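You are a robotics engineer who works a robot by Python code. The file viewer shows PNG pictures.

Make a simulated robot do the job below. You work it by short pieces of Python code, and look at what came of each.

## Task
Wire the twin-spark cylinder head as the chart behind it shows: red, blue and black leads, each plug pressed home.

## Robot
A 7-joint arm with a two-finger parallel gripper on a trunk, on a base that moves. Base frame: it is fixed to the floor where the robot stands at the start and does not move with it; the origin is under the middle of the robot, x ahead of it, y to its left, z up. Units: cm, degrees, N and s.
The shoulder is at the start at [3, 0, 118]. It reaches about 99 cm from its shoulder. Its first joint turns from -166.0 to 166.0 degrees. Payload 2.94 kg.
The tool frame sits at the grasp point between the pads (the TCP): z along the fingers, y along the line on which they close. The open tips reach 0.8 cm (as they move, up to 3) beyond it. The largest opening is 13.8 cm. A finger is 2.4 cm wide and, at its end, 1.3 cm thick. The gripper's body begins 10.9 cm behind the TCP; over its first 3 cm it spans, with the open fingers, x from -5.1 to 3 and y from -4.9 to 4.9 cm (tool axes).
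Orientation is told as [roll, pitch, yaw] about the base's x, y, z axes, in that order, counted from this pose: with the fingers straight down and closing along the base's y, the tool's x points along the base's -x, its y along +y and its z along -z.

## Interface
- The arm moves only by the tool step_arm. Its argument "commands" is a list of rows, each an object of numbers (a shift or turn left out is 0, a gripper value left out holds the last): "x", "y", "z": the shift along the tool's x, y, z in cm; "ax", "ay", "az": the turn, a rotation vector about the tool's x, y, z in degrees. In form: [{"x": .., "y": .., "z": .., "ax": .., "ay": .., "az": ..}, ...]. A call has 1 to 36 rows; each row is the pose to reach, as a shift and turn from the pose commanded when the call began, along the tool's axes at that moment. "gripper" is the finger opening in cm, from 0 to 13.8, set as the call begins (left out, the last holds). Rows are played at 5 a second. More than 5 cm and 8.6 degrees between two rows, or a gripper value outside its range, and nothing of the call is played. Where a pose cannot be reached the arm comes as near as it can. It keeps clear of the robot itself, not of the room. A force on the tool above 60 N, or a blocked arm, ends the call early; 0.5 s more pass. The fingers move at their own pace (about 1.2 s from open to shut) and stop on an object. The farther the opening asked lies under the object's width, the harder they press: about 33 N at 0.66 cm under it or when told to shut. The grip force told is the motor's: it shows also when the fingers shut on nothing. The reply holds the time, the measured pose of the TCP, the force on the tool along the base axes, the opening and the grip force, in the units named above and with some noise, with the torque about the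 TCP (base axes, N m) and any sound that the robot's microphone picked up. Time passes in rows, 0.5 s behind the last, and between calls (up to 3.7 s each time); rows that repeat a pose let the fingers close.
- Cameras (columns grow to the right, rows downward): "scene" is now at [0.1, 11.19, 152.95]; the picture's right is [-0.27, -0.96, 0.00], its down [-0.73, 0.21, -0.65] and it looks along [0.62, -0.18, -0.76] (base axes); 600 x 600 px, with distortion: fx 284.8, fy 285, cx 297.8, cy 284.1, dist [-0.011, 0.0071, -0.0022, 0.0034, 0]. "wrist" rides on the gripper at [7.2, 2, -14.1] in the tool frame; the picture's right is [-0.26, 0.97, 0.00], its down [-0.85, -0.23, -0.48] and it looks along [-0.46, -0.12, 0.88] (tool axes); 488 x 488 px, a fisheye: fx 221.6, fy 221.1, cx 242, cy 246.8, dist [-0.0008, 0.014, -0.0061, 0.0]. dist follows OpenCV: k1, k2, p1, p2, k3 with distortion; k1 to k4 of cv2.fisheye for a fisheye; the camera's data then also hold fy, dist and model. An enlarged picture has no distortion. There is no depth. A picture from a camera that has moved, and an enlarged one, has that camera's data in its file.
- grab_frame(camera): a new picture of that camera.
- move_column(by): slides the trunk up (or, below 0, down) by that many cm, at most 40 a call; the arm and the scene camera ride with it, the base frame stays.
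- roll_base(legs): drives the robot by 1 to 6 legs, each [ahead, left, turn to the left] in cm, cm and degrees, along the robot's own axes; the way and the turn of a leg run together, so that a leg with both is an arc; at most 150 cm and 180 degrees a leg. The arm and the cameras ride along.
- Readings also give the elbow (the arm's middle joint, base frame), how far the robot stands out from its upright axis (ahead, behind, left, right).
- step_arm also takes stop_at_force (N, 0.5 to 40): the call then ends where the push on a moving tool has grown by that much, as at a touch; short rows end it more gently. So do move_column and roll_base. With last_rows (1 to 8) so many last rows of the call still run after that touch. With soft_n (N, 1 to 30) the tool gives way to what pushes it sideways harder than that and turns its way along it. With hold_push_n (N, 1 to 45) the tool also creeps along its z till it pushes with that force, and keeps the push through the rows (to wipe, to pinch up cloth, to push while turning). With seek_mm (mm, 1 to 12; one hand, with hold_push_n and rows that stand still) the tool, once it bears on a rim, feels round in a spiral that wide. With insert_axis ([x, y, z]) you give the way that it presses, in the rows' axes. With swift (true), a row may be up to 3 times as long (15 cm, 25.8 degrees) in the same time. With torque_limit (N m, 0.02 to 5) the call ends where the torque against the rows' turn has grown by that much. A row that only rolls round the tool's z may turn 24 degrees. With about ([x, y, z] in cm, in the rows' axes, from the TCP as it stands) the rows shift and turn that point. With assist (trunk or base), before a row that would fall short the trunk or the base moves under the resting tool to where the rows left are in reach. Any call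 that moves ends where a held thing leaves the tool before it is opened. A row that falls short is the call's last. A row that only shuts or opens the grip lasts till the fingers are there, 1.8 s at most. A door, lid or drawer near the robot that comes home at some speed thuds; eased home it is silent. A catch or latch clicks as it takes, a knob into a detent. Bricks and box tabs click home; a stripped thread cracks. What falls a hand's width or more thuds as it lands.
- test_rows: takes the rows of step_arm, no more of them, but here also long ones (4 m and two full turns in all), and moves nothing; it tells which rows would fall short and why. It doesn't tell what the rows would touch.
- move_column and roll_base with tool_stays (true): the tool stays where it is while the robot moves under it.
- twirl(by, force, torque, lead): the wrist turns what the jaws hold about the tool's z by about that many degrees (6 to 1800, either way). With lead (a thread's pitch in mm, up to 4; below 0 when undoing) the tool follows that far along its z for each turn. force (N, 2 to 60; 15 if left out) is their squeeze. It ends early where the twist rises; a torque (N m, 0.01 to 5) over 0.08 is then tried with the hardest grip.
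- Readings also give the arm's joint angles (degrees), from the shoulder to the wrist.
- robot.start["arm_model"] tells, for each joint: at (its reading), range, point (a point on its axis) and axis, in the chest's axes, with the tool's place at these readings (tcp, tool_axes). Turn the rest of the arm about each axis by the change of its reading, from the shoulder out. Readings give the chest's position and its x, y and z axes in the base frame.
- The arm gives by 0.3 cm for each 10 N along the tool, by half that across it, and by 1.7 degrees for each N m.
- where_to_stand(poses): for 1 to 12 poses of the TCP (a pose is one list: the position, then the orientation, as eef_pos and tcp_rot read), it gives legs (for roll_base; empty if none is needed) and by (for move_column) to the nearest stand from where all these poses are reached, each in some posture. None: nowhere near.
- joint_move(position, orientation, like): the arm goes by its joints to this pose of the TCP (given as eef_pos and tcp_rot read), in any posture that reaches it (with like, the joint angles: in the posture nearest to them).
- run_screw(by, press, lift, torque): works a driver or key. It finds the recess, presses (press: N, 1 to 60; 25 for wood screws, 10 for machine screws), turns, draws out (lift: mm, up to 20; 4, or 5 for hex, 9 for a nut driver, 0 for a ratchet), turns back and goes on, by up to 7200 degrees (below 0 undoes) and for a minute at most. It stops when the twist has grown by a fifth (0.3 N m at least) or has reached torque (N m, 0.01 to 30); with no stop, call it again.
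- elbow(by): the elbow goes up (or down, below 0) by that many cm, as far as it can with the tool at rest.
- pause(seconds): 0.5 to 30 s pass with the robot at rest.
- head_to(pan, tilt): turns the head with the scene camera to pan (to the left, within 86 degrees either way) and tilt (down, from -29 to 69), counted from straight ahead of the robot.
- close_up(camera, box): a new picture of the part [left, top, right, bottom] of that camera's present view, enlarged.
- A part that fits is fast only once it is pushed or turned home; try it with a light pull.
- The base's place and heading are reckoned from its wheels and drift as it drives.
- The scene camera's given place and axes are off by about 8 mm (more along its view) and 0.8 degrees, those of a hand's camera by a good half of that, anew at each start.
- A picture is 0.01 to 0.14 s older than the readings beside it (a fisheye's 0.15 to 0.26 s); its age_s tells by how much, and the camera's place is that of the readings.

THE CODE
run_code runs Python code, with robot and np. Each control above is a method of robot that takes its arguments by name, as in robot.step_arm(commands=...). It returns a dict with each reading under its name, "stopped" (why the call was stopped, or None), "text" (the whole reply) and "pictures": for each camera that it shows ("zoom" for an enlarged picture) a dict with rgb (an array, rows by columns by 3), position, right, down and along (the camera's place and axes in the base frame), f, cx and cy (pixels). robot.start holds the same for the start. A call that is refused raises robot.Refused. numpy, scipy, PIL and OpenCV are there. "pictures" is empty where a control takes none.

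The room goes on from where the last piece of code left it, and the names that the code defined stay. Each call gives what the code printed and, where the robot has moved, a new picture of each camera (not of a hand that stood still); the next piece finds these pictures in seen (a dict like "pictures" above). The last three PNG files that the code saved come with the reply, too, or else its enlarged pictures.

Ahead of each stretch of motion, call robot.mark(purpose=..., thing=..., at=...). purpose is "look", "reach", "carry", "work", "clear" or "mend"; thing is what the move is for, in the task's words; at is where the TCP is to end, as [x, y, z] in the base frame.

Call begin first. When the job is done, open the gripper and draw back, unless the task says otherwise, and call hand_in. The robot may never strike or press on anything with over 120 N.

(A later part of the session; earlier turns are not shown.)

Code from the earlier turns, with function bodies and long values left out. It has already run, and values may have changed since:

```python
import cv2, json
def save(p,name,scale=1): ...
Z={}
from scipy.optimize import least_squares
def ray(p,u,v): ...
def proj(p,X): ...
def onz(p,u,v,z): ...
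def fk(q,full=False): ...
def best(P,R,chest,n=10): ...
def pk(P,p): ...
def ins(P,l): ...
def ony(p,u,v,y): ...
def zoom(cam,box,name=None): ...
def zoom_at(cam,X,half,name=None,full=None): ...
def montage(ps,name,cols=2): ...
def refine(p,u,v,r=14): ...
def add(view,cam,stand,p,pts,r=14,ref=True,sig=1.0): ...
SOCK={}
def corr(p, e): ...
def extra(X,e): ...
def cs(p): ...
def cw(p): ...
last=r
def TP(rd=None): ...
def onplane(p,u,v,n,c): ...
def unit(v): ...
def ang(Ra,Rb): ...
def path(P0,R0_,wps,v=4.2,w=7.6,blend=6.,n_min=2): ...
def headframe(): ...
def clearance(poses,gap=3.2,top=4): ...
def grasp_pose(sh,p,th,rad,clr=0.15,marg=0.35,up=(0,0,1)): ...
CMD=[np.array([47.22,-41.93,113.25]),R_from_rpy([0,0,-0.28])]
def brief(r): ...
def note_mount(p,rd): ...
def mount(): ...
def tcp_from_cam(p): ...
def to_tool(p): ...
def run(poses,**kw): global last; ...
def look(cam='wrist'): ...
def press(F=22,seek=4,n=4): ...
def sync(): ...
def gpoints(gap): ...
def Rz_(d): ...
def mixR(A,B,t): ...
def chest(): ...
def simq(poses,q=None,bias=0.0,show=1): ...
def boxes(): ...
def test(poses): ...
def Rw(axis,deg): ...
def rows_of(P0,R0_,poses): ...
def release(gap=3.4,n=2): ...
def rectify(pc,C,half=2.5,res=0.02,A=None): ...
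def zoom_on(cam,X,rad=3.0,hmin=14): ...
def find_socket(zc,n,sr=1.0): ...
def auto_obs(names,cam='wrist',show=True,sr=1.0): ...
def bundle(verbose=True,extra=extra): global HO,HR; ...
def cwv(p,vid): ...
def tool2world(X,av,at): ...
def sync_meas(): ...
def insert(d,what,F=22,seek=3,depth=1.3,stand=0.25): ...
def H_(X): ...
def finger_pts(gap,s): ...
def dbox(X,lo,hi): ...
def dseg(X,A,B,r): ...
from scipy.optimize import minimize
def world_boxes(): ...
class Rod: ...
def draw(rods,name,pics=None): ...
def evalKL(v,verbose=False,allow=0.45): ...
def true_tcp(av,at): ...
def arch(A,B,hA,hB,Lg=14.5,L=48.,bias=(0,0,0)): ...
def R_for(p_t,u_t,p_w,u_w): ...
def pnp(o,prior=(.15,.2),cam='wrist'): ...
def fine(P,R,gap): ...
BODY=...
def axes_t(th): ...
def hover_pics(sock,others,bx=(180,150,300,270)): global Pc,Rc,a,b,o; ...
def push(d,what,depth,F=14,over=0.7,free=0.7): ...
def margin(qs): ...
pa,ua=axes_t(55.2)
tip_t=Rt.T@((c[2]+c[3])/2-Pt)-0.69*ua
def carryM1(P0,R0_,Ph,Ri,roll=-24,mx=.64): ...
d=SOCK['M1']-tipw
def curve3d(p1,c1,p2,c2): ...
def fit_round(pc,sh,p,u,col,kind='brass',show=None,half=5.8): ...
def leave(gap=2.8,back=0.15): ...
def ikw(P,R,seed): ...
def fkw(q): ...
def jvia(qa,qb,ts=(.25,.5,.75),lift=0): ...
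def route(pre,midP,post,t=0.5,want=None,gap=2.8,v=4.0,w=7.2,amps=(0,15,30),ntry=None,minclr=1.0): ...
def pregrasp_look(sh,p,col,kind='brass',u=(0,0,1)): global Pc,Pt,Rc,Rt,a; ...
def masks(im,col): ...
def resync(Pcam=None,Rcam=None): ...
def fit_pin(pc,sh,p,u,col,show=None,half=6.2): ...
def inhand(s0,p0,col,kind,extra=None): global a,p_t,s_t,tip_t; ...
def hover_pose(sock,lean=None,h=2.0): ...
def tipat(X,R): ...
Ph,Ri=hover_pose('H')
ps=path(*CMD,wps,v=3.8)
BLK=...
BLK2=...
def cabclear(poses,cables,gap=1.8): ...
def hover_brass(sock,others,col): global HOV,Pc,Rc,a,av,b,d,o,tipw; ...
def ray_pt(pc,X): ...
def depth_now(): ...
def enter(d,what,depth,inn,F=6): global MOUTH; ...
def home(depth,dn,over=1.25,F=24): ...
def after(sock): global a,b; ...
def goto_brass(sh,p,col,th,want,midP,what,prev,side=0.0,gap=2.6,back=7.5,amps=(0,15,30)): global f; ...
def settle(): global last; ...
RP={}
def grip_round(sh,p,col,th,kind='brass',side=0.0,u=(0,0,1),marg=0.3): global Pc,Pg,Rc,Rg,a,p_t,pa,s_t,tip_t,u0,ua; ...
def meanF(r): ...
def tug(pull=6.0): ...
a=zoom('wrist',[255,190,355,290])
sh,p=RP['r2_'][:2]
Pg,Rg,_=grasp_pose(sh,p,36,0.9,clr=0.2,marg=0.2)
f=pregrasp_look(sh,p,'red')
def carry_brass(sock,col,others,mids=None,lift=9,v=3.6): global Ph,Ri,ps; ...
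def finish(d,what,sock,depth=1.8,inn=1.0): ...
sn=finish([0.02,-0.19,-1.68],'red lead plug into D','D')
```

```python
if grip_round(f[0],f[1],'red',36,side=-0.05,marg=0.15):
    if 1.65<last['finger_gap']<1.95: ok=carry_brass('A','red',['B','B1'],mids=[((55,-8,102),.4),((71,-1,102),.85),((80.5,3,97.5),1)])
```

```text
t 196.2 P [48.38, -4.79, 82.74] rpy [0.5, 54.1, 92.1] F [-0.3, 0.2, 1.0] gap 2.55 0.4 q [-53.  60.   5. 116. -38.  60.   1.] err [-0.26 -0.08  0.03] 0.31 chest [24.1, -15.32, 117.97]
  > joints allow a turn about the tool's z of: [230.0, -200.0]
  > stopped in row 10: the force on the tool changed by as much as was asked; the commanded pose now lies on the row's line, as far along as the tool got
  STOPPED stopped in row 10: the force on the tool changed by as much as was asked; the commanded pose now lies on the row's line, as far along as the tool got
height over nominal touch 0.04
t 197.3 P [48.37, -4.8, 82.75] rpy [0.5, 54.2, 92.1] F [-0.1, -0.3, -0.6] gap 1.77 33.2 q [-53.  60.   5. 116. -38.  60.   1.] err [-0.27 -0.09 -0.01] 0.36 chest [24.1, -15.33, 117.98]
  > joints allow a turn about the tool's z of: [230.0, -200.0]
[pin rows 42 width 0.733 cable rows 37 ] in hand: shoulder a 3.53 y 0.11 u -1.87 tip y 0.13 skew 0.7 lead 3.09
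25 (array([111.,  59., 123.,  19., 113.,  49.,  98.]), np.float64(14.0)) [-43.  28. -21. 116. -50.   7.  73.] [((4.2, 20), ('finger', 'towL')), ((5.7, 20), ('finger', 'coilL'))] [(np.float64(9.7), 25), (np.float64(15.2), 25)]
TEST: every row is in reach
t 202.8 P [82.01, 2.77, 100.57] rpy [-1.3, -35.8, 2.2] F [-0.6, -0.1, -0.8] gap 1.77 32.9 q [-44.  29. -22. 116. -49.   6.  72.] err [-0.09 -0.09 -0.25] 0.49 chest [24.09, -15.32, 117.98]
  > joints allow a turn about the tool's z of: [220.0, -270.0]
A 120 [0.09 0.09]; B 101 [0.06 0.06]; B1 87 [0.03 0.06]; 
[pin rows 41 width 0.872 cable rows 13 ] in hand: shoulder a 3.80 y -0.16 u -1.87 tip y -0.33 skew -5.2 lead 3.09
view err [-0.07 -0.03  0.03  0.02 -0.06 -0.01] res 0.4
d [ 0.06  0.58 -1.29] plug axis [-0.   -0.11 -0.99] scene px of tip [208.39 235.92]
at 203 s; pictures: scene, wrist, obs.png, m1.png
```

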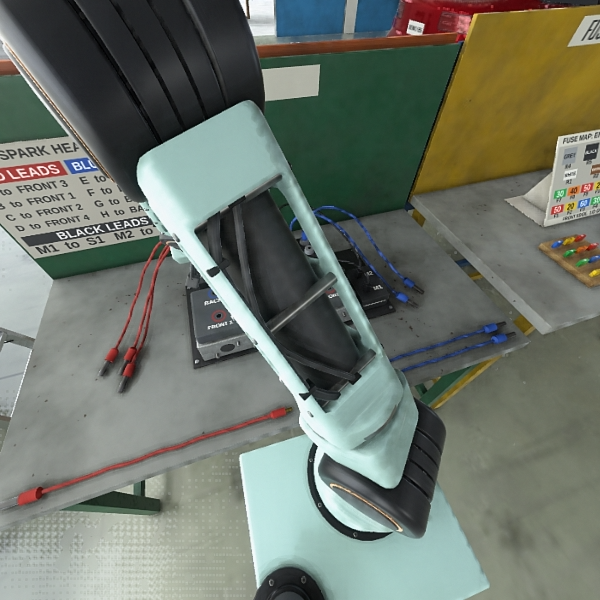

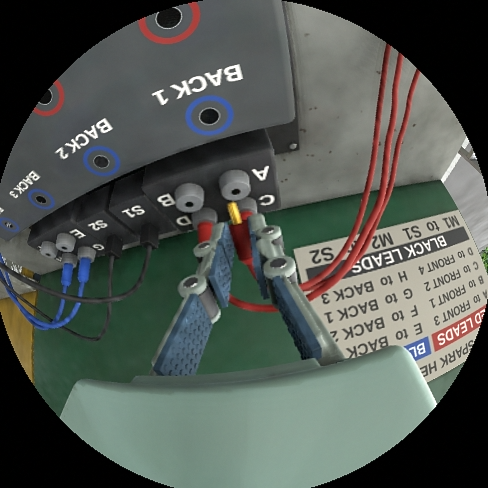

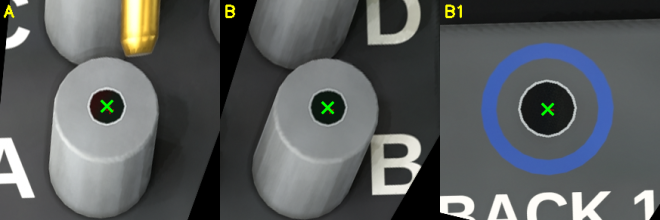

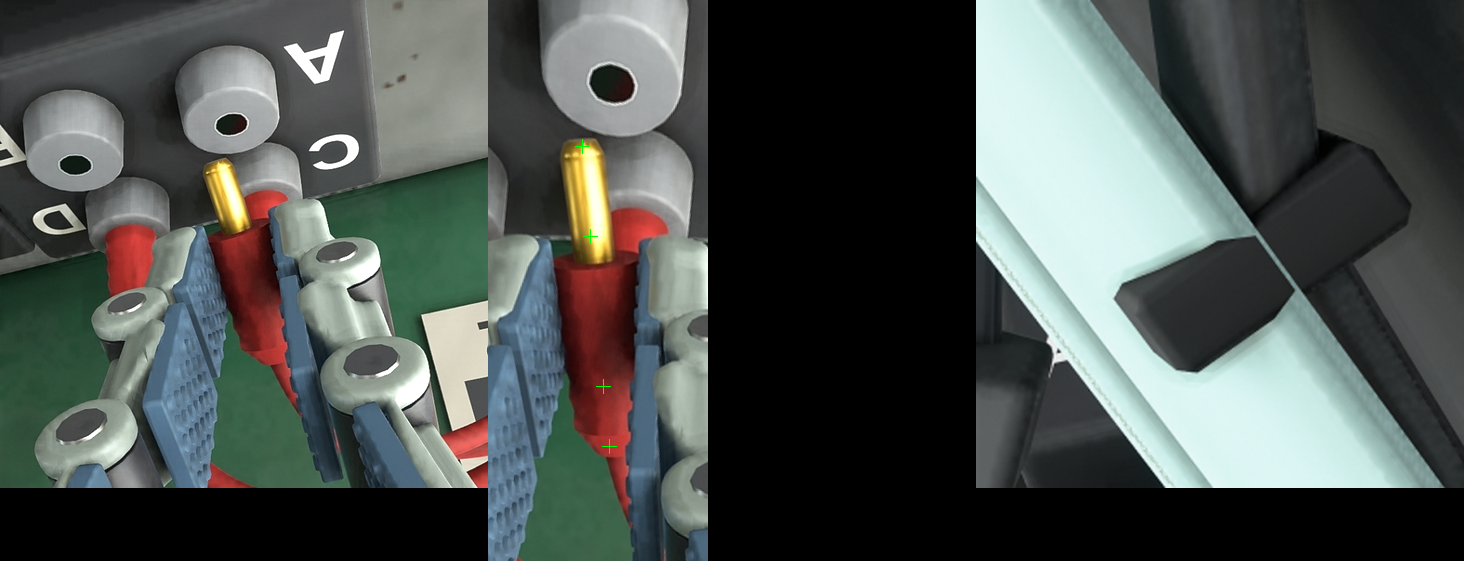

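```python
a=zoom('wrist',[212,192,272,272]);save(a,'a.png',1.5);at=to_tool(a);print(a['f'])
Z['done_D']['f']
```

```text
1318.8
at 207 s; pictures: a.png
```

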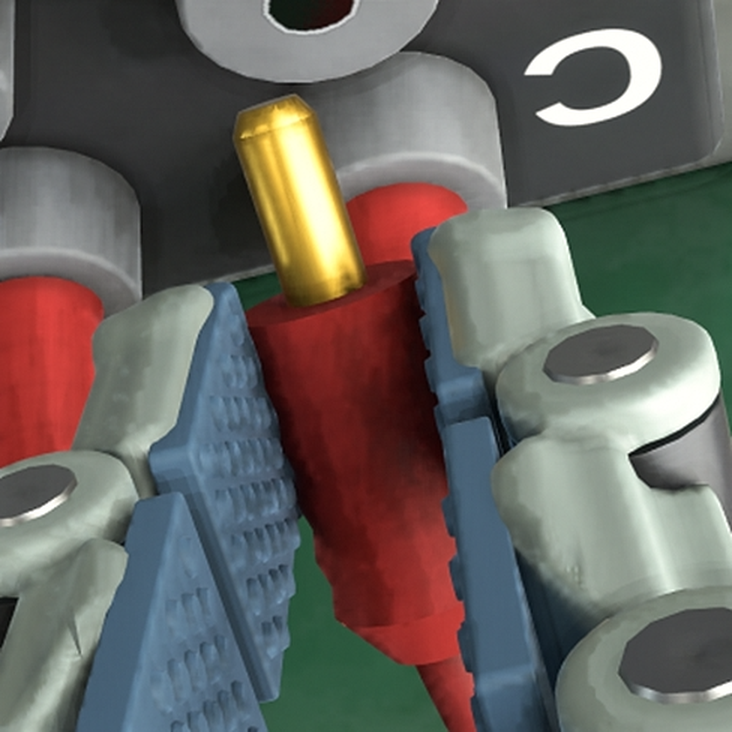

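```python
im=np.asarray(a['rgb']).astype(np.uint8);f_=im.astype(float);gold=((f_[...,0]-f_[...,2])>25)&(f_[...,1]>0.6*f_[...,0])|(f_.min(2)>225)
gold=cv2.morphologyEx(gold.astype(np.uint8),cv2.MORPH_CLOSE,np.ones((3,9),np.uint8))>0
L_,R_=[],[]
for v in range(98,186,6):
    x=np.nonzero(gold[v,140:260])[0]+140;L_.append((x[0]-.5,v));R_.append((x[-1]+.5,v))
print([(v,r_[0]-l[0]) for (l,r_,v) in zip(L_,R_,range(98,186,6))])
def linedist(pc,uv,O,p):
    o_,d_=ray(pc,*uv);n=np.cross(d_,p);return (o_-O)@n/np.linalg.norm(n)
def circ(pc,uv,O,p,r):
    e1=unit(np.cross(p,[0,1,0]));e2=np.cross(p,e1);t=np.linspace(0,6.283,721)[:,None];px=proj(pc,O+r*(np.cos(t)*e1+np.sin(t)*e2));return np.linalg.norm(px-np.array(uv),axis=1).min()
def model(x):
    O=x[0]*pa+x[1]*ua+[0,x[2],0];p=unit(np.cos(x[3])*pa+np.sin(x[3])*ua+[0,x[4],0]);return O,p
S=1/1.5
def res(x):
    O,p=model(x);r=[(abs(linedist(at,uv,O,p))-0.378)/0.015 for uv in L_+R_]
    r+=[circ(at,np.array(uv)*S,O,p,0.9)/1.5 for uv in[(246,316),(275,325),(310,319),(360,298),(405,279),(270,298),(395,260)]]
    r+=[circ(at,np.array(uv)*S,O,p,0.378)/1.5 for uv in[(300,306),(330,303),(358,292)]]
    r+=[circ(at,np.array(uv)*S,O-3.0*p,p,0.9)/2 for uv in[(334,618),(370,627),(420,625),(455,615)]]
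    r+=[circ(at,np.array(uv)*S,O-3.62*p,p,0.5)/2 for uv in[(400,661),(430,664),(455,657)]]
    r+=[circ(at,np.array(uv)*S,O+1.8*p,p,0.25)/2 for uv in[(245,110),(295,95)]]
    return np.array(r)
s=least_squares(res,[3.2,-1,0,.6,-.05],loss='soft_l1',diff_step=1e-2,x_scale=[1,1,1,.3,.3]);s=minimize(lambda x:np.sum(np.sqrt(1+res(x)**2)),s.x,method='Nelder-Mead',options=dict(xatol=1e-3,fatol=1e-2,maxfev=900));x=s.x
O,p=model(x);print(x,np.degrees(x[3]),res(x).round(1));print('shoulder',O,'tip',O+1.8*p,'rear',O-3*p)
out=cv2.resize(im,None,fx=1.5,fy=1.5,interpolation=cv2.INTER_CUBIC)
for da,r_ in((1.8,.25),(1.6,.378),(0,.378),(0,.9),(-3,.9),(-3.62,.5)):
    e1=unit(np.cross(p,[0,1,0]));e2=np.cross(p,e1);t=np.linspace(0,6.283,40)[:,None];px=proj(at,O+da*p+r_*(np.cos(t)*e1+np.sin(t)*e2))*1.5;cv2.polylines(out,[px.astype(np.int32)],True,(0,255,0),1)
montage([out],'m1',1)
```

```text
[(98, np.float64(61.0)), (104, np.float64(61.0)), (110, np.float64(61.0)), (116, np.float64(61.0)), (122, np.float64(95.0)), (128, np.float64(76.0)), (134, np.float64(63.0)), (140, np.float64(60.0)), (146, np.float64(60.0)), (152, np.float64(60.0)), (158, np.float64(60.0)), (164, np.float64(60.0)), (170, np.float64(60.0)), (176, np.float64(59.0)), (182, np.float64(58.0))]
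[ 2.77 -1.01  0.07  0.77 -0.05] 44.01030026948228 [ 0.3  0.3  0.3  0.4  0.4  0.4  0.4  0.5  0.5  0.5  0.6  0.6  0.6  0.7  0.7  0.7  0.7  0.8  0.8 29.8 13.7  2.6  0.1  0.2  0.2  0.2  0.3  0.3 -0.5
 -1.3  1.9  0.8  0.2  1.6  0.6  0.3  0.8  0.7  1.1  1.3  1.1  1.7  0.1  0.5  1.2  1.9  2.1  0.2  1.4]
shoulder [0.81 0.07 2.83] tip [ 2.58 -0.02  3.15] rear [-2.14  0.22  2.31]
at 207 s; pictures: m1.png
```

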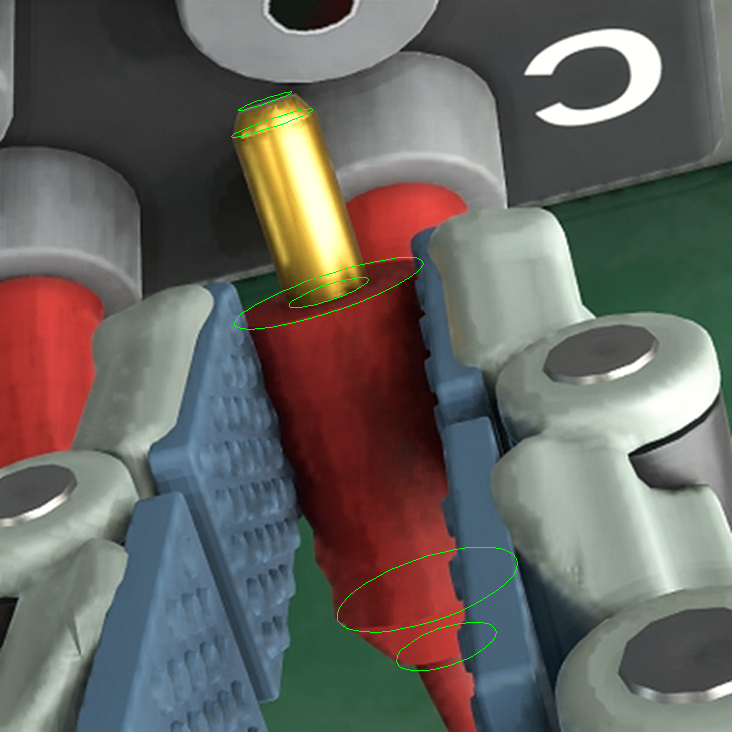

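```python
p_now,sh_now=p.copy(),O.copy();u_now=unit(np.cross(p_now,[0,1,0]));u_now*=np.sign(u_now@ua)
hd=unit([-0.03,-1,0]);Rd=R_for(p_now,u_now,hd,[0,0,1]);shd=np.array([55,-20.5,80.9]);Pd=shd-Rd@sh_now
P0,Rn=CMD[0].copy(),CMD[1].copy()
wps=[(P0+[-6,-1,5],Rn),(np.array([63,-10,103.]),mixR(Rn,Rd,.7)),(Pd+[0,1,9],Rd),(Pd+[0,0,1.2],Rd)]
ps=path(*CMD,wps,v=3.0,w=6.5);qs=simq(ps,show=0);print(len(ps),margin(qs),qs[-1].round(),clearance(ps,1.8,3),cabclear(ps,[BLK]))
if test(ps):
    robot.mark(purpose='mend',thing='red lead, brass plug',at=[float(x) for x in Pd])
    r=run(ps)
    if not r['stopped']: r=run([(Pd+[0,0,z],Rd) for z in(.8,.5,.25,0,-.2,-.4,-.6)],stop_at_force=2.5)
    look();a=zoom('wrist',[170,150,320,300]);save(a,'a.png')
```

```text
23 (array([118.,  84., 124.,   3., 115.,  82., 100.]), np.float64(17.0)) [-10.  34.  -9. 143. -44.   7. -39.] [((1.6, 22), ('finger', 'table')), ((3.7, 22), ('finger', 'studs')), ((4.2, 15), ('finger', 'head'))] [(np.float64(9.9), 0)]
TEST: every row is in reach
t 215.7 P [55.03, -19.35, 84.53] rpy [0.2, 10.2, 85.1] F [-0.6, -0.3, -0.9] gap 1.66 32.7 q [-11.  34. -10. 142. -42.   7. -41.] err [-0.14 -0.13 -0.22] 0.42 chest [24.09, -15.33, 117.98]
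  > joints allow a turn about the tool's z of: [330.0, -160.0]
t 216.9 P [55.09, -19.47, 83.94] rpy [0.2, 10.2, 85.1] F [0.3, 0.0, 0.9] gap 1.66 33.2 q [-13.  36. -11. 142. -42.   5. -40.] err [-0.08 -0.25  0.  ] 0.42 chest [24.1, -15.32, 117.97]
  > joints allow a turn about the tool's z of: [330.0, -160.0]
  > stopped in row 4: the force on the tool changed by as much as was asked; the commanded pose now lies on the row's line, as far along as the tool got
  STOPPED stopped in row 4: the force on the tool changed by as much as was asked; the commanded pose now lies on the row's line, as far along as the tool got
at 217 s; pictures: scene, wrist, a.png
```

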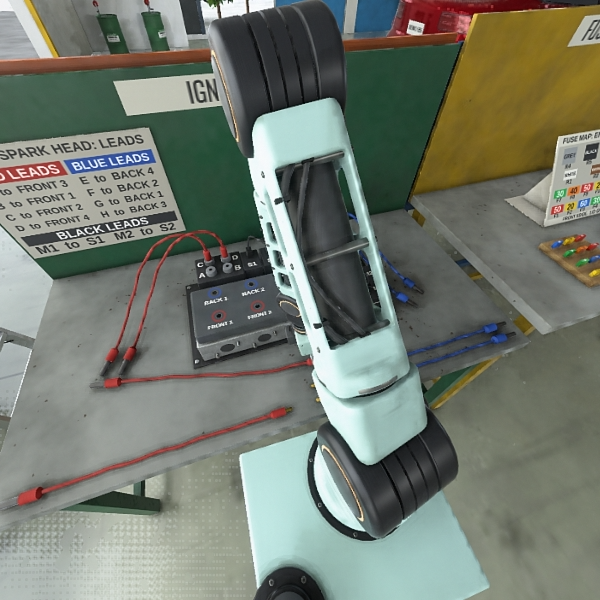

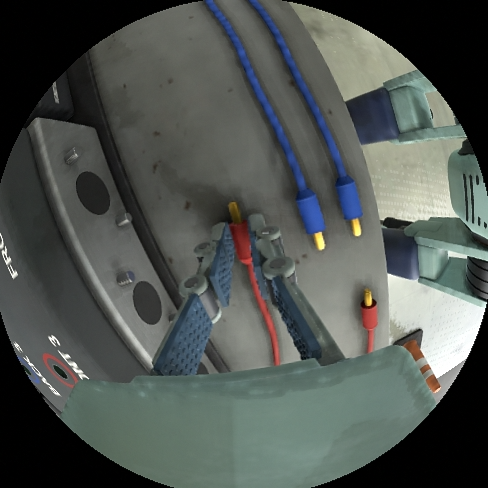

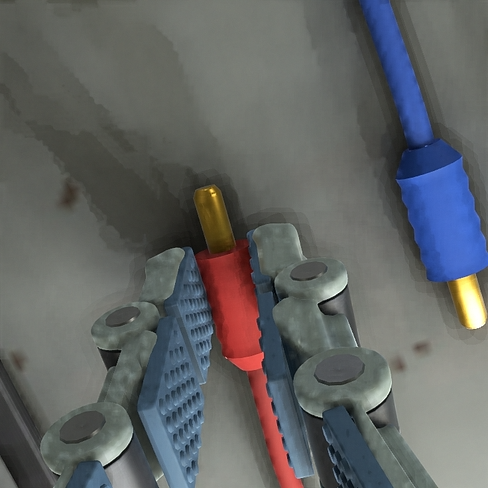

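```python
import inspect
w=look();s=look('scene')
z1=zoom('wrist',[170,150,320,300])
save(w,'w.png');save(s,'s.png');save(z1,'z.png')
print(last['eef_pos'],last['tcp_rot'],last['joint angles'],last['wrist_force'])
```

```text
[55.09, -19.47, 83.94] [0.2, 10.2, 85.1] [-12.6, 35.8, -11.4, 142.4, -42.1, 5.3, -40.2] [0.3, 0.0, 0.9]
at 217 s; pictures: w.png, s.png, z.png
```

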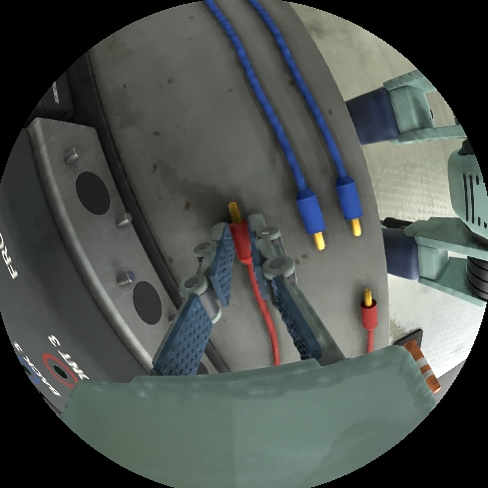

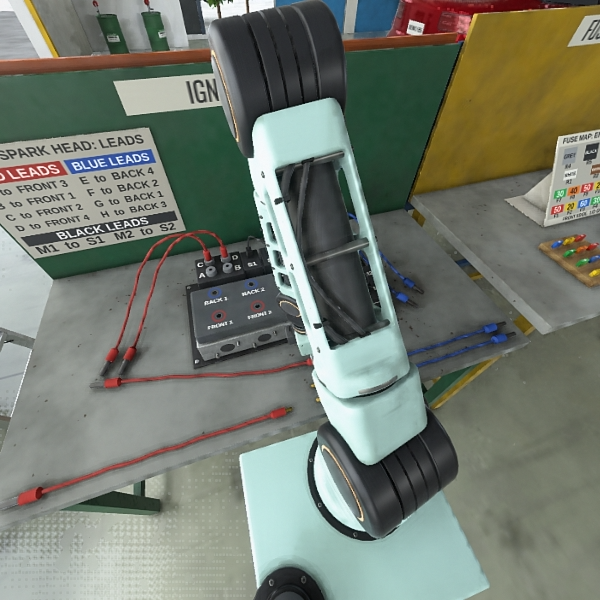

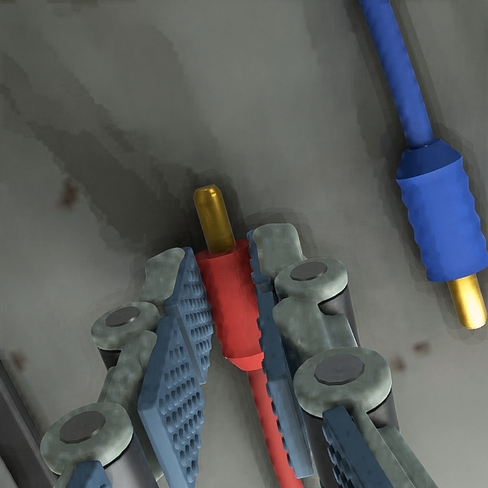

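```python
aw=cw(z1)
tipP=onz(aw,207,186,80.95);shP=onz(aw,221,250,80.95);cabP=onz(aw,290,480,80.5);coneP=onz(aw,253,372,80.9)
print(tipP,shP,coneP,cabP)
p=unit((tipP-coneP)*[1,1,0]);sh=tipP-1.75*p;sh[2]=80.9;print(sh,p)
resync()
Pg,Rg,_=grasp_pose(sh,p,36,0.9,clr=0.2,marg=0.05);Pg=Pg-0.08*Rg[:,1]
print(Pg,CMD[0])
P0,R0=CMD[0].copy(),CMD[1].copy()
ps=path(P0,R0,[(P0+[0,0,1.2],R0,0.6),(Pg+[0,0,2.3],Rg)],v=3.5,w=6.5)
qs=simq(ps,show=1);print(margin(qs),clearance(ps,2.6,3));test(ps)
```

```text
[ 54.57 -22.39  80.95] [ 54.82 -20.59  80.95] [ 55.21 -16.75  80.9 ] [ 55.39 -12.63  80.5 ]
[ 54.76 -20.65  80.9 ] [-0.11 -0.99  0.  ]
[ 55.2  -17.54  82.9 ] [ 55.03 -19.4   83.92]
0 [ 55. -19.  85.] [-11.  33. -10. 143. -42.   8. -41.] 0.0 elbow [ 49. -12. 146.]
1 [ 55. -19.  85.] [-20.  35. -14. 142. -41.  10. -36.] 0.0 elbow [ 49.  -8. 146.]
2 [ 55. -19.  85.] [-29.  37. -18. 140. -40.  14. -31.] 0.0 elbow [ 49.  -5. 145.]
3 [ 55. -19.  85.] [-35.  40. -19. 138. -39.  19. -27.] 0.0 elbow [ 49.  -2. 143.]
4 [ 55. -18.  85.] [-40.  43. -20. 136. -38.  24. -23.] 0.0 elbow [ 49.   1. 142.]
5 [ 55. -18.  85.] [-44.  47. -19. 133. -37.  30. -21.] 0.0 elbow [ 49.   3. 140.]
6 [ 55. -18.  85.] [-46.  50. -19. 129. -35.  36. -19.] 0.0 elbow [ 49.   5. 139.]
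7 [ 55. -18.  85.] [-48.  53. -18. 126. -34.  41. -18.] 0.0 elbow [ 49.   7. 137.]
8 [ 55. -18.  85.] [-50.  56. -18. 124. -33.  44. -17.] 0.0 elbow [ 49.   8. 136.]
9 [ 55. -18.  85.] [-50.  57. -18. 123. -33.  46. -17.] 0.0 elbow [ 49.   8. 135.]
(array([114.,  61., 127.,   4., 122.,  69., 131.]), np.float64(9.0)) [((1.1, 9), ('body', 'studs')), ((1.8, 9), ('body', 'block')), ((1.9, 0), ('finger', 'table'))]
TEST: every row is in reach
at 217 s; pictures: scene, wrist
```

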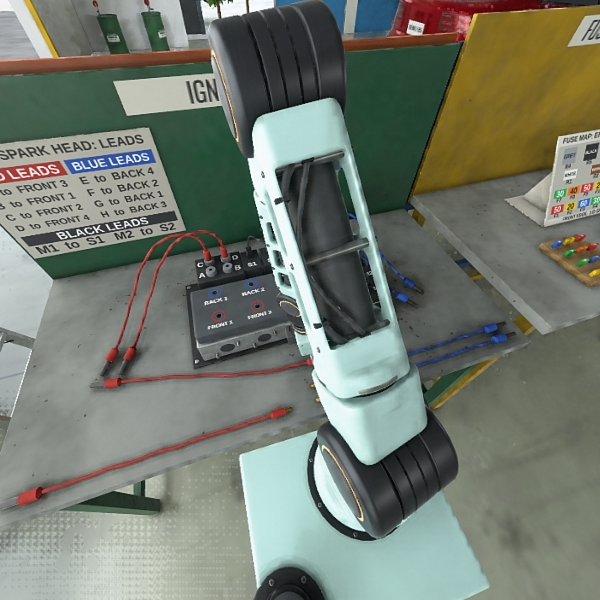

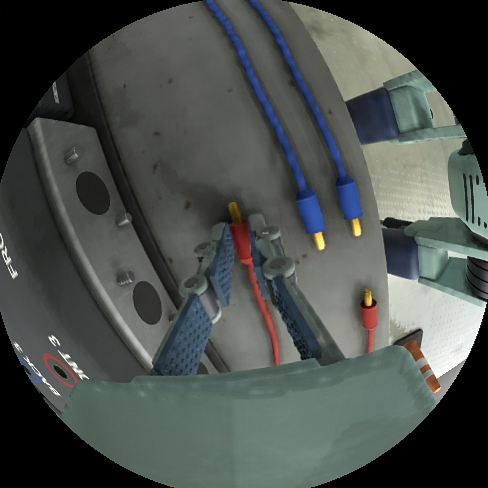

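```python
print(BODY.min(0),BODY.max(0))
for th in (36,42,48):
    for hx in(-0.11,-0.06):
        Pg,Rg,_=grasp_pose(sh,[hx,-1,0],th,0.9,clr=0.0,marg=0.05)
        print(th,hx,clearance([(Pg,Rg)],2.6,4))
```

```text
[ -5.74  -5.67 -32.  ] [  5.8    5.79 -10.9 ]
36 -0.11 [((0.0, 0), ('finger', 'table')), ((0.4, 0), ('body', 'studs')), ((1.6, 0), ('body', 'block')), ((1.8, 0), ('finger', 'studs'))]
36 -0.06 [((0.0, 0), ('finger', 'table')), ((1.1, 0), ('body', 'studs')), ((2.3, 0), ('finger', 'studs')), ((2.4, 0), ('body', 'block'))]
42 -0.11 [((0.0, 0), ('finger', 'table')), ((0.7, 0), ('body', 'studs')), ((1.9, 0), ('finger', 'studs')), ((2.0, 0), ('body', 'block'))]
42 -0.06 [((0.0, 0), ('finger', 'table')), ((1.3, 0), ('body', 'studs')), ((2.4, 0), ('finger', 'studs')), ((2.6, 0), ('body', 'block'))]
48 -0.11 [((0.0, 0), ('finger', 'table')), ((1.2, 0), ('body', 'studs')), ((2.1, 0), ('body', 'block')), ((2.4, 0), ('finger', 'studs'))]
48 -0.06 [((0.0, 0), ('finger', 'table')), ((1.7, 0), ('body', 'studs')), ((2.7, 0), ('body', 'block')), ((2.9, 0), ('finger', 'studs'))]
at 217 s; pictures: none, as the robot has not moved
```

```python
p=unit([-0.09,-1,0])
Pg,Rg,_=grasp_pose(sh,p,40,0.9,clr=0.2,marg=0.05);Pg=Pg-0.08*Rg[:,1]
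robot.mark(purpose='mend',thing='red lead plug (regrip)',at=[float(x) for x in Pg])
leave(2.6,0.0)
P0,R0=CMD[0].copy(),CMD[1].copy()
ps=path(P0,R0,[(P0+[0,0,1.2],R0,0.6),(Pg+[0,0,2.0],Rg)],v=3.5,w=6.5)
r=run(ps)
f=pregrasp_look(sh,p,'red')
```

```text
t 217.5 P [55.08, -19.47, 83.94] rpy [0.2, 10.2, 85.1] F [0.6, 0.1, -0.1] gap 2.51 0.1 q [-13.  36. -11. 142. -42.   5. -40.] err [ 0.05 -0.07  0.02] 85.58 chest [24.1, -15.32, 117.98]
  > mean force: [0.22, -0.25, 0.27]
  > joints allow a turn about the tool's z of: [330.0, -160.0]
t 219.8 P [55.11, -17.59, 85.08] rpy [0.3, 50.1, 85.2] F [0.3, 1.3, -0.1] gap 2.51 0.1 q [-50.  54. -18. 126. -34.  41. -17.] err [-0.01 -0.    0.06] 85.89 chest [24.1, -15.33, 117.98]
  > joints allow a turn about the tool's z of: [280.0, -180.0]
[rows 117 64 44 body 1.74 pin 0.73 ] (array([ 54.92, -20.83,  80.9 ]), array([-0.19, -0.98,  0.  ]), array([ 54.58, -22.59,  80.9 ])) tcp err [ 0.03 -0.01  0.17] [-0.01 -0.    0.06]
at 220 s; pictures: scene, wrist, m1.png
```

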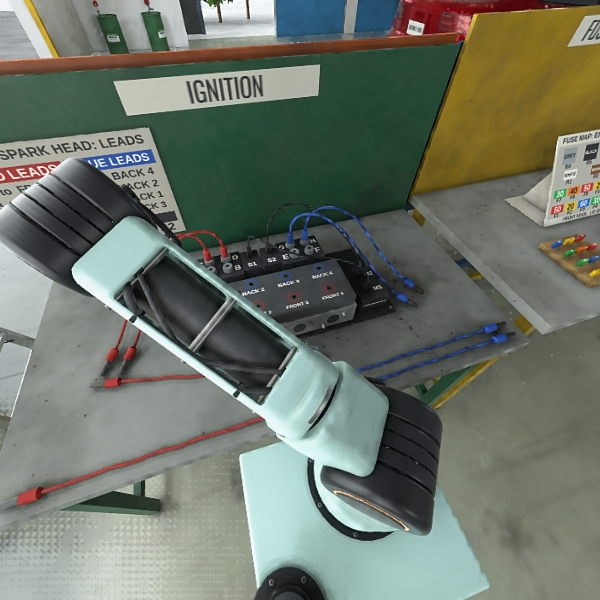

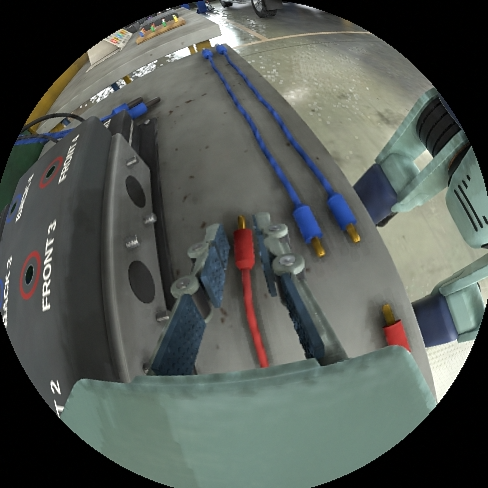

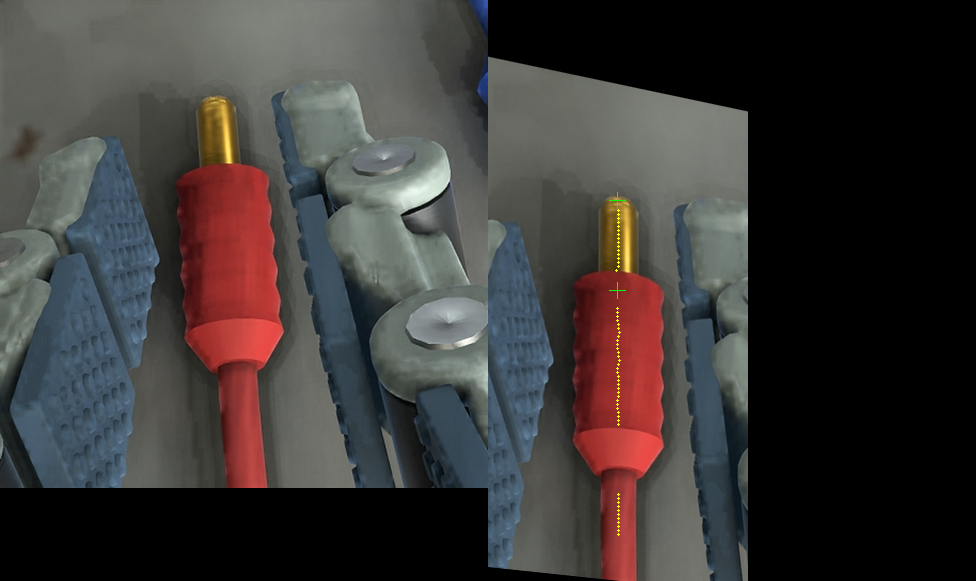

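```python
c_=f[0]-2.0*f[1];pn=unit([-0.12,-1,0]);shn=c_+2.0*pn
Pg,Rg,_=grasp_pose(shn,pn,42,0.9,clr=0.0,marg=0.02);print(clearance([(Pg,Rg)],2.6,3))
ok=grip_round(shn,pn,'red',42,side=-0.06,marg=0.02)
```

```text
[((0.0, 0), ('finger', 'table')), ((0.3, 0), ('body', 'studs')), ((1.6, 0), ('body', 'block'))]
t 221.9 P [55.34, -17.75, 82.93] rpy [0.2, 48.1, 83.6] F [0.2, -0.5, 1.2] gap 2.51 0.1 q [-47.  57. -18. 124. -34.  38. -16.] err [-0.1  0.1  0. ] 85.98 chest [24.1, -15.32, 117.98]
  > joints allow a turn about the tool's z of: [280.0, -180.0]
  > stopped in row 8: the force on the tool changed by as much as was asked; the commanded pose now lies on the row's line, as far along as the tool got
  STOPPED stopped in row 8: the force on the tool changed by as much as was asked; the commanded pose now lies on the row's line, as far along as the tool got
height over nominal touch 0.06
t 222.8 P [55.34, -17.76, 82.92] rpy [0.2, 48.1, 83.6] F [-0.1, 0.0, -0.6] gap 1.81 33.1 q [-47.  57. -18. 124. -34.  38. -16.] err [-0.1   0.09 -0.06] 85.98 chest [24.1, -15.33, 117.98]
  > joints allow a turn about the tool's z of: [280.0, -180.0]
[pin rows 43 width 0.752 cable rows 37 ] in hand: shoulder a 2.90 y 0.16 u -2.04 tip y 0.29 skew 3.9 lead 3.00
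at 223 s; pictures: scene, wrist, m1.png
```

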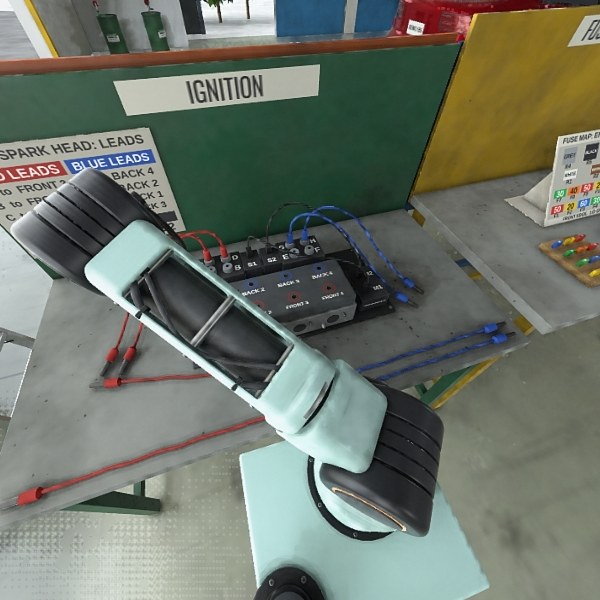

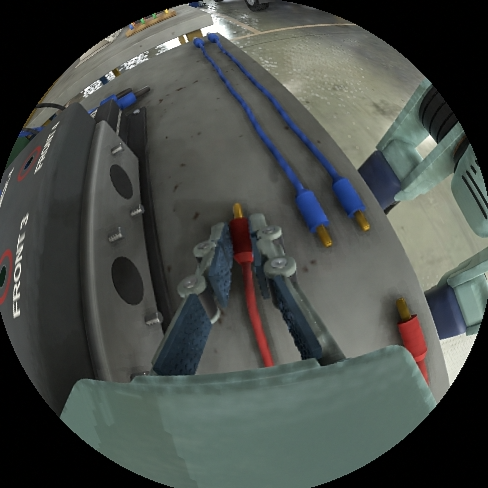

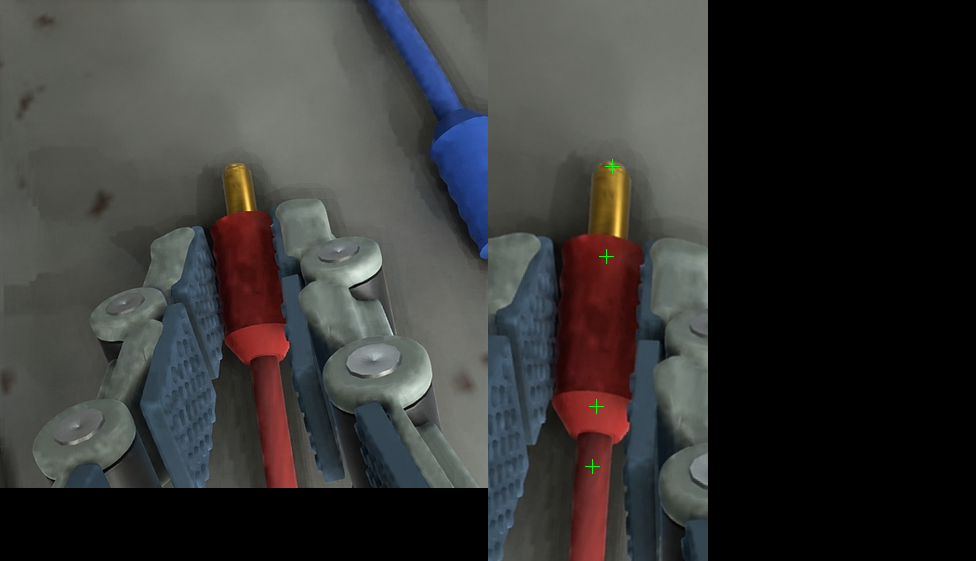

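```python
ok=carry_brass('A','red',['B','B1'],mids=[((60,-13,101),.35),((73,-1,104),.85),((80.3,3,98.5),1)],v=3.2)
```

```text
25 (array([ 90.,  62.,  93.,  17., 105.,  62.,  81.]), np.float64(17.0)) [-70.  40. -52. 120. -56.  -7.  91.] [((3.4, 0), ('finger', 'studs')), ((3.5, 0), ('body', 'head'))] [(np.float64(9.9), 25), (np.float64(15.5), 25)]
TEST: every row is in reach
t 228.3 P [81.81, 3.03, 100.01] rpy [-5.5, -41.9, 5.7] F [0.2, -0.8, 0.0] gap 1.81 33.1 q [-70.  40. -51. 120. -51.  -7.  85.] err [-0.13  0.07 -0.18] 86.03 chest [24.09, -15.33, 117.98]
  > joints allow a turn about the tool's z of: [220.0, -320.0]
A 112 [ 0.04 -0.16]; B 101 [ 0.04 -0.16]; B1 91 [-0.03 -0.15]; 
[pin rows 36 width 0.752 cable rows 37 ] in hand: shoulder a 2.80 y 0.19 u -2.04 tip y 0.23 skew 1.4 lead 3.00
view err [ 0.13 -0.04  0.05  0.04  0.01  0.05] res 0.4
d [ 0.4 -0.  -1.7] plug axis [-0.   -0.08 -1.  ] scene px of tip [179.74 237.8 ]
at 229 s; pictures: scene, wrist, obs.png, m1.png
```

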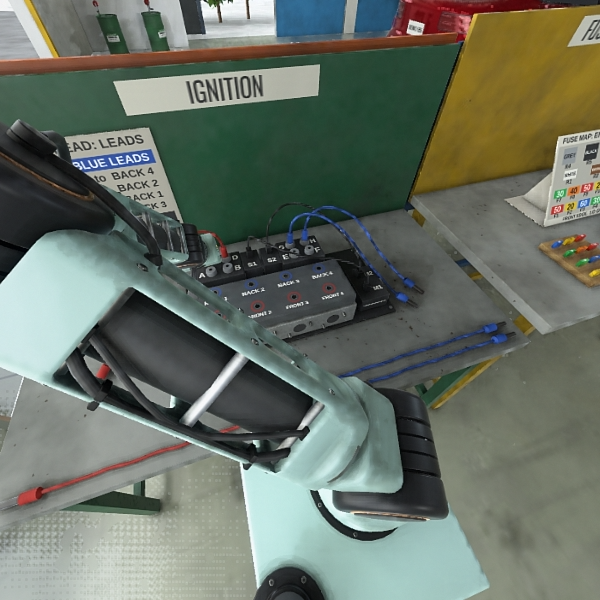

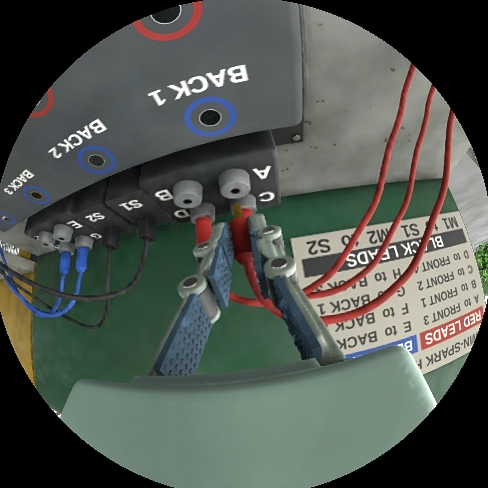

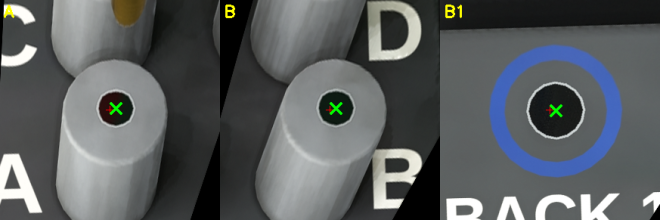

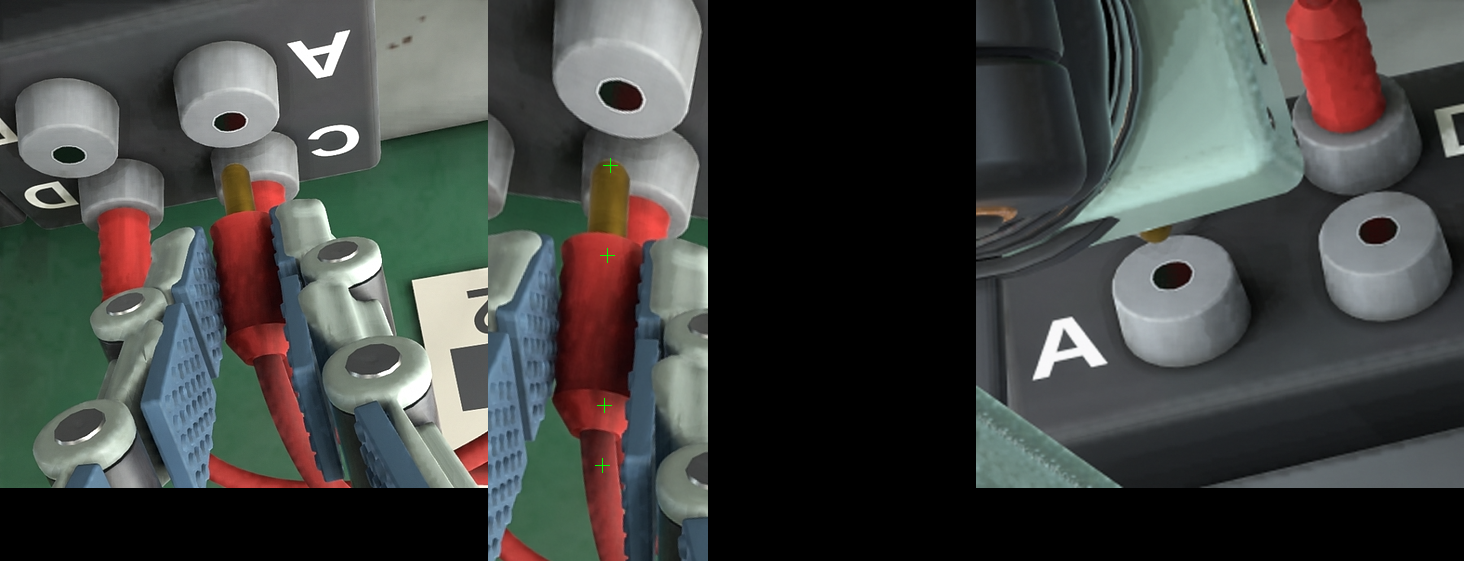

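```python
sn=finish(d,'red lead plug into A','A');print(sn)
```

```text
t 230.8 P [82.08, 3.12, 97.63] rpy [-5.3, -41.9, 5.2] F [-1.2, 0.6, 5.0] gap 1.81 32.8 q [-70.  45. -52. 120. -47. -11.  85.] err [-0.26  0.16  0.13] 85.68 chest [24.08, -15.34, 118.05]
  > joints allow a turn about the tool's z of: [220.0, -320.0]
in by 0.7
t 232.5 P [82.16, 3.08, 96.65] rpy [-4.8, -42.9, 4.7] F [-4.2, -0.1, 25.2] gap 1.81 33.1 q [-72.  50. -54. 120. -43. -14.  84.] err [-0.18  0.12  1.24] 85.12 chest [23.74, -15.28, 118.08]
  > joints allow a turn about the tool's z of: [280.0, -320.0]
  > heard: snap
in by 1.84 of 1.8
t 233.4 P [82.19, 3.02, 96.57] rpy [-5.0, -41.5, 5.1] F [0.9, 1.7, -9.3] gap 1.81 32.9 q [-70.  47. -53. 120. -48. -12.  86.] err [-0.15  0.06 -0.48] 85.66 chest [24.23, -15.21, 118.07]
  > mean force: [1.18, 1.52, -9.3]
  > joints allow a turn about the tool's z of: [220.0, -320.0]
pull -9.3 rose -0.08
True
at 233 s; pictures: scene, wrist, m0.png
```

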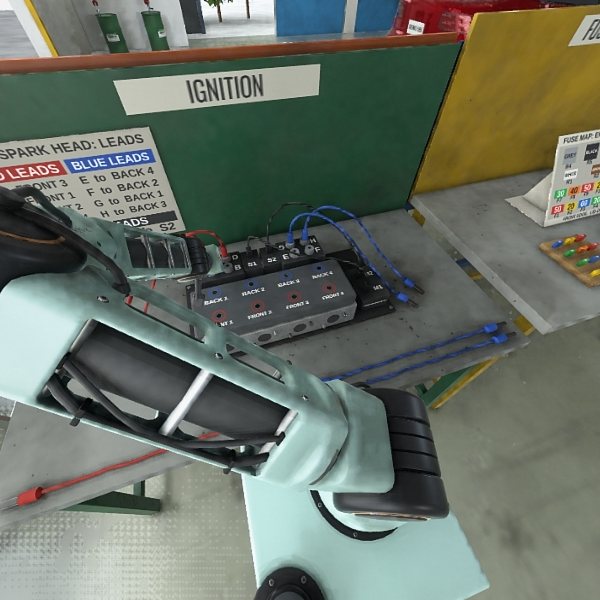

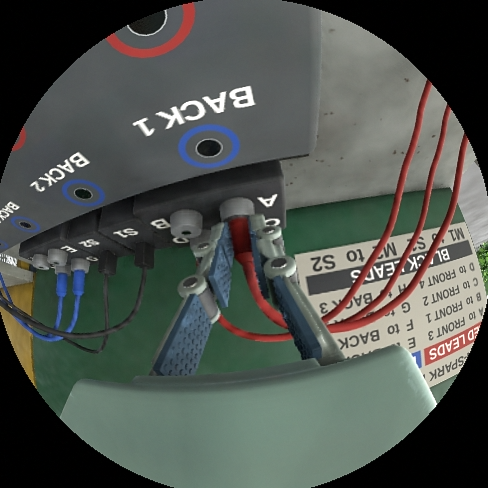

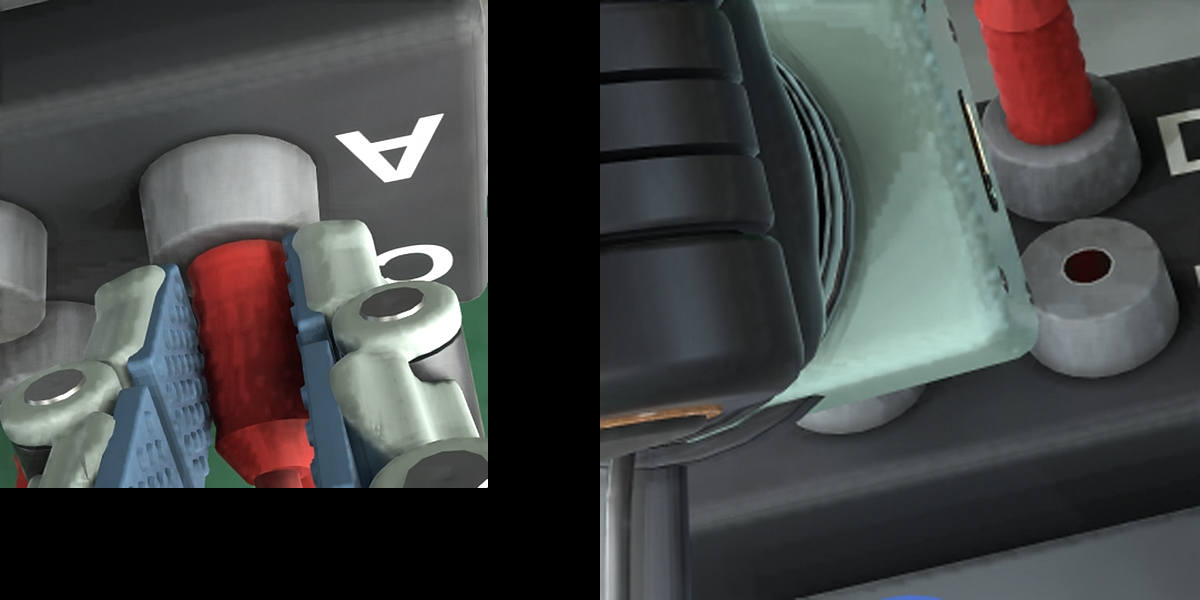

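```python
tug.__defaults__=(3.5,)
print(RP['r4'])
ok=goto_brass([44.99,-8.2,80.9],[0.03,-1,0],'red',36,[-55,62,0,115,-35,62,-10],[57,-1,104],'red lead plug (for B)','red lead plug in A',side=-0.08)
```

```text
(array([44.99, -8.2 , 80.9 ]), array([ 0.03, -1.  ,  0.  ]), array([ 45.04, -10.  ,  80.9 ]))
route 684 lean [-15.   0.   0.] rows 20 margins (array([ 95.,  63., 100.,  19.,  93.,  49.,  98.]), np.float64(12.0)) end [-61.  55.   2. 122. -30.  57.  -0.] [((2.5, 18), ('finger', 'table')), ((3.9, 0), ('finger', 'head')), ((4.2, 0), ('finger', 'towL'))]
black arches [(np.float64(11.9), 0), (np.float64(17.7), 0)]
TEST: every row is in reach
t 234.2 P [82.18, 2.87, 96.96] rpy [-5.2, -41.9, 5.2] F [-0.1, 0.8, -0.2] gap 2.56 0.0 q [-71.  47. -53. 120. -47. -13.  86.] err [ 0.18 -0.24  0.69] 53.85 chest [24.04, -15.23, 118.08]
  > joints allow a turn about the tool's z of: [220.0, -320.0]
t 238.7 P [46.5, 14.18, 83.89] rpy [-0.1, 31.0, 69.9] F [0.3, -0.8, 0.5] gap 2.56 0.2 q [-55.  53.   7. 101. -13.  57.   1.] err [ 1.53 18.99 -1.31] 69.77 chest [24.04, -15.23, 118.08]
  > joints allow a turn about the tool's z of: [220.0, -210.0]
[rows 117 1 44 body 1.74 pin 0.68 ] (array([44.69, -8.06, 80.9 ]), array([ 0.03, -1.  ,  0.  ]), array([44.74, -9.86, 80.9 ])) tcp err [ 1.27 18.66 -1.29] [ 1.53 18.99 -1.31]
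at 239 s; pictures: scene, wrist, m1.png
```

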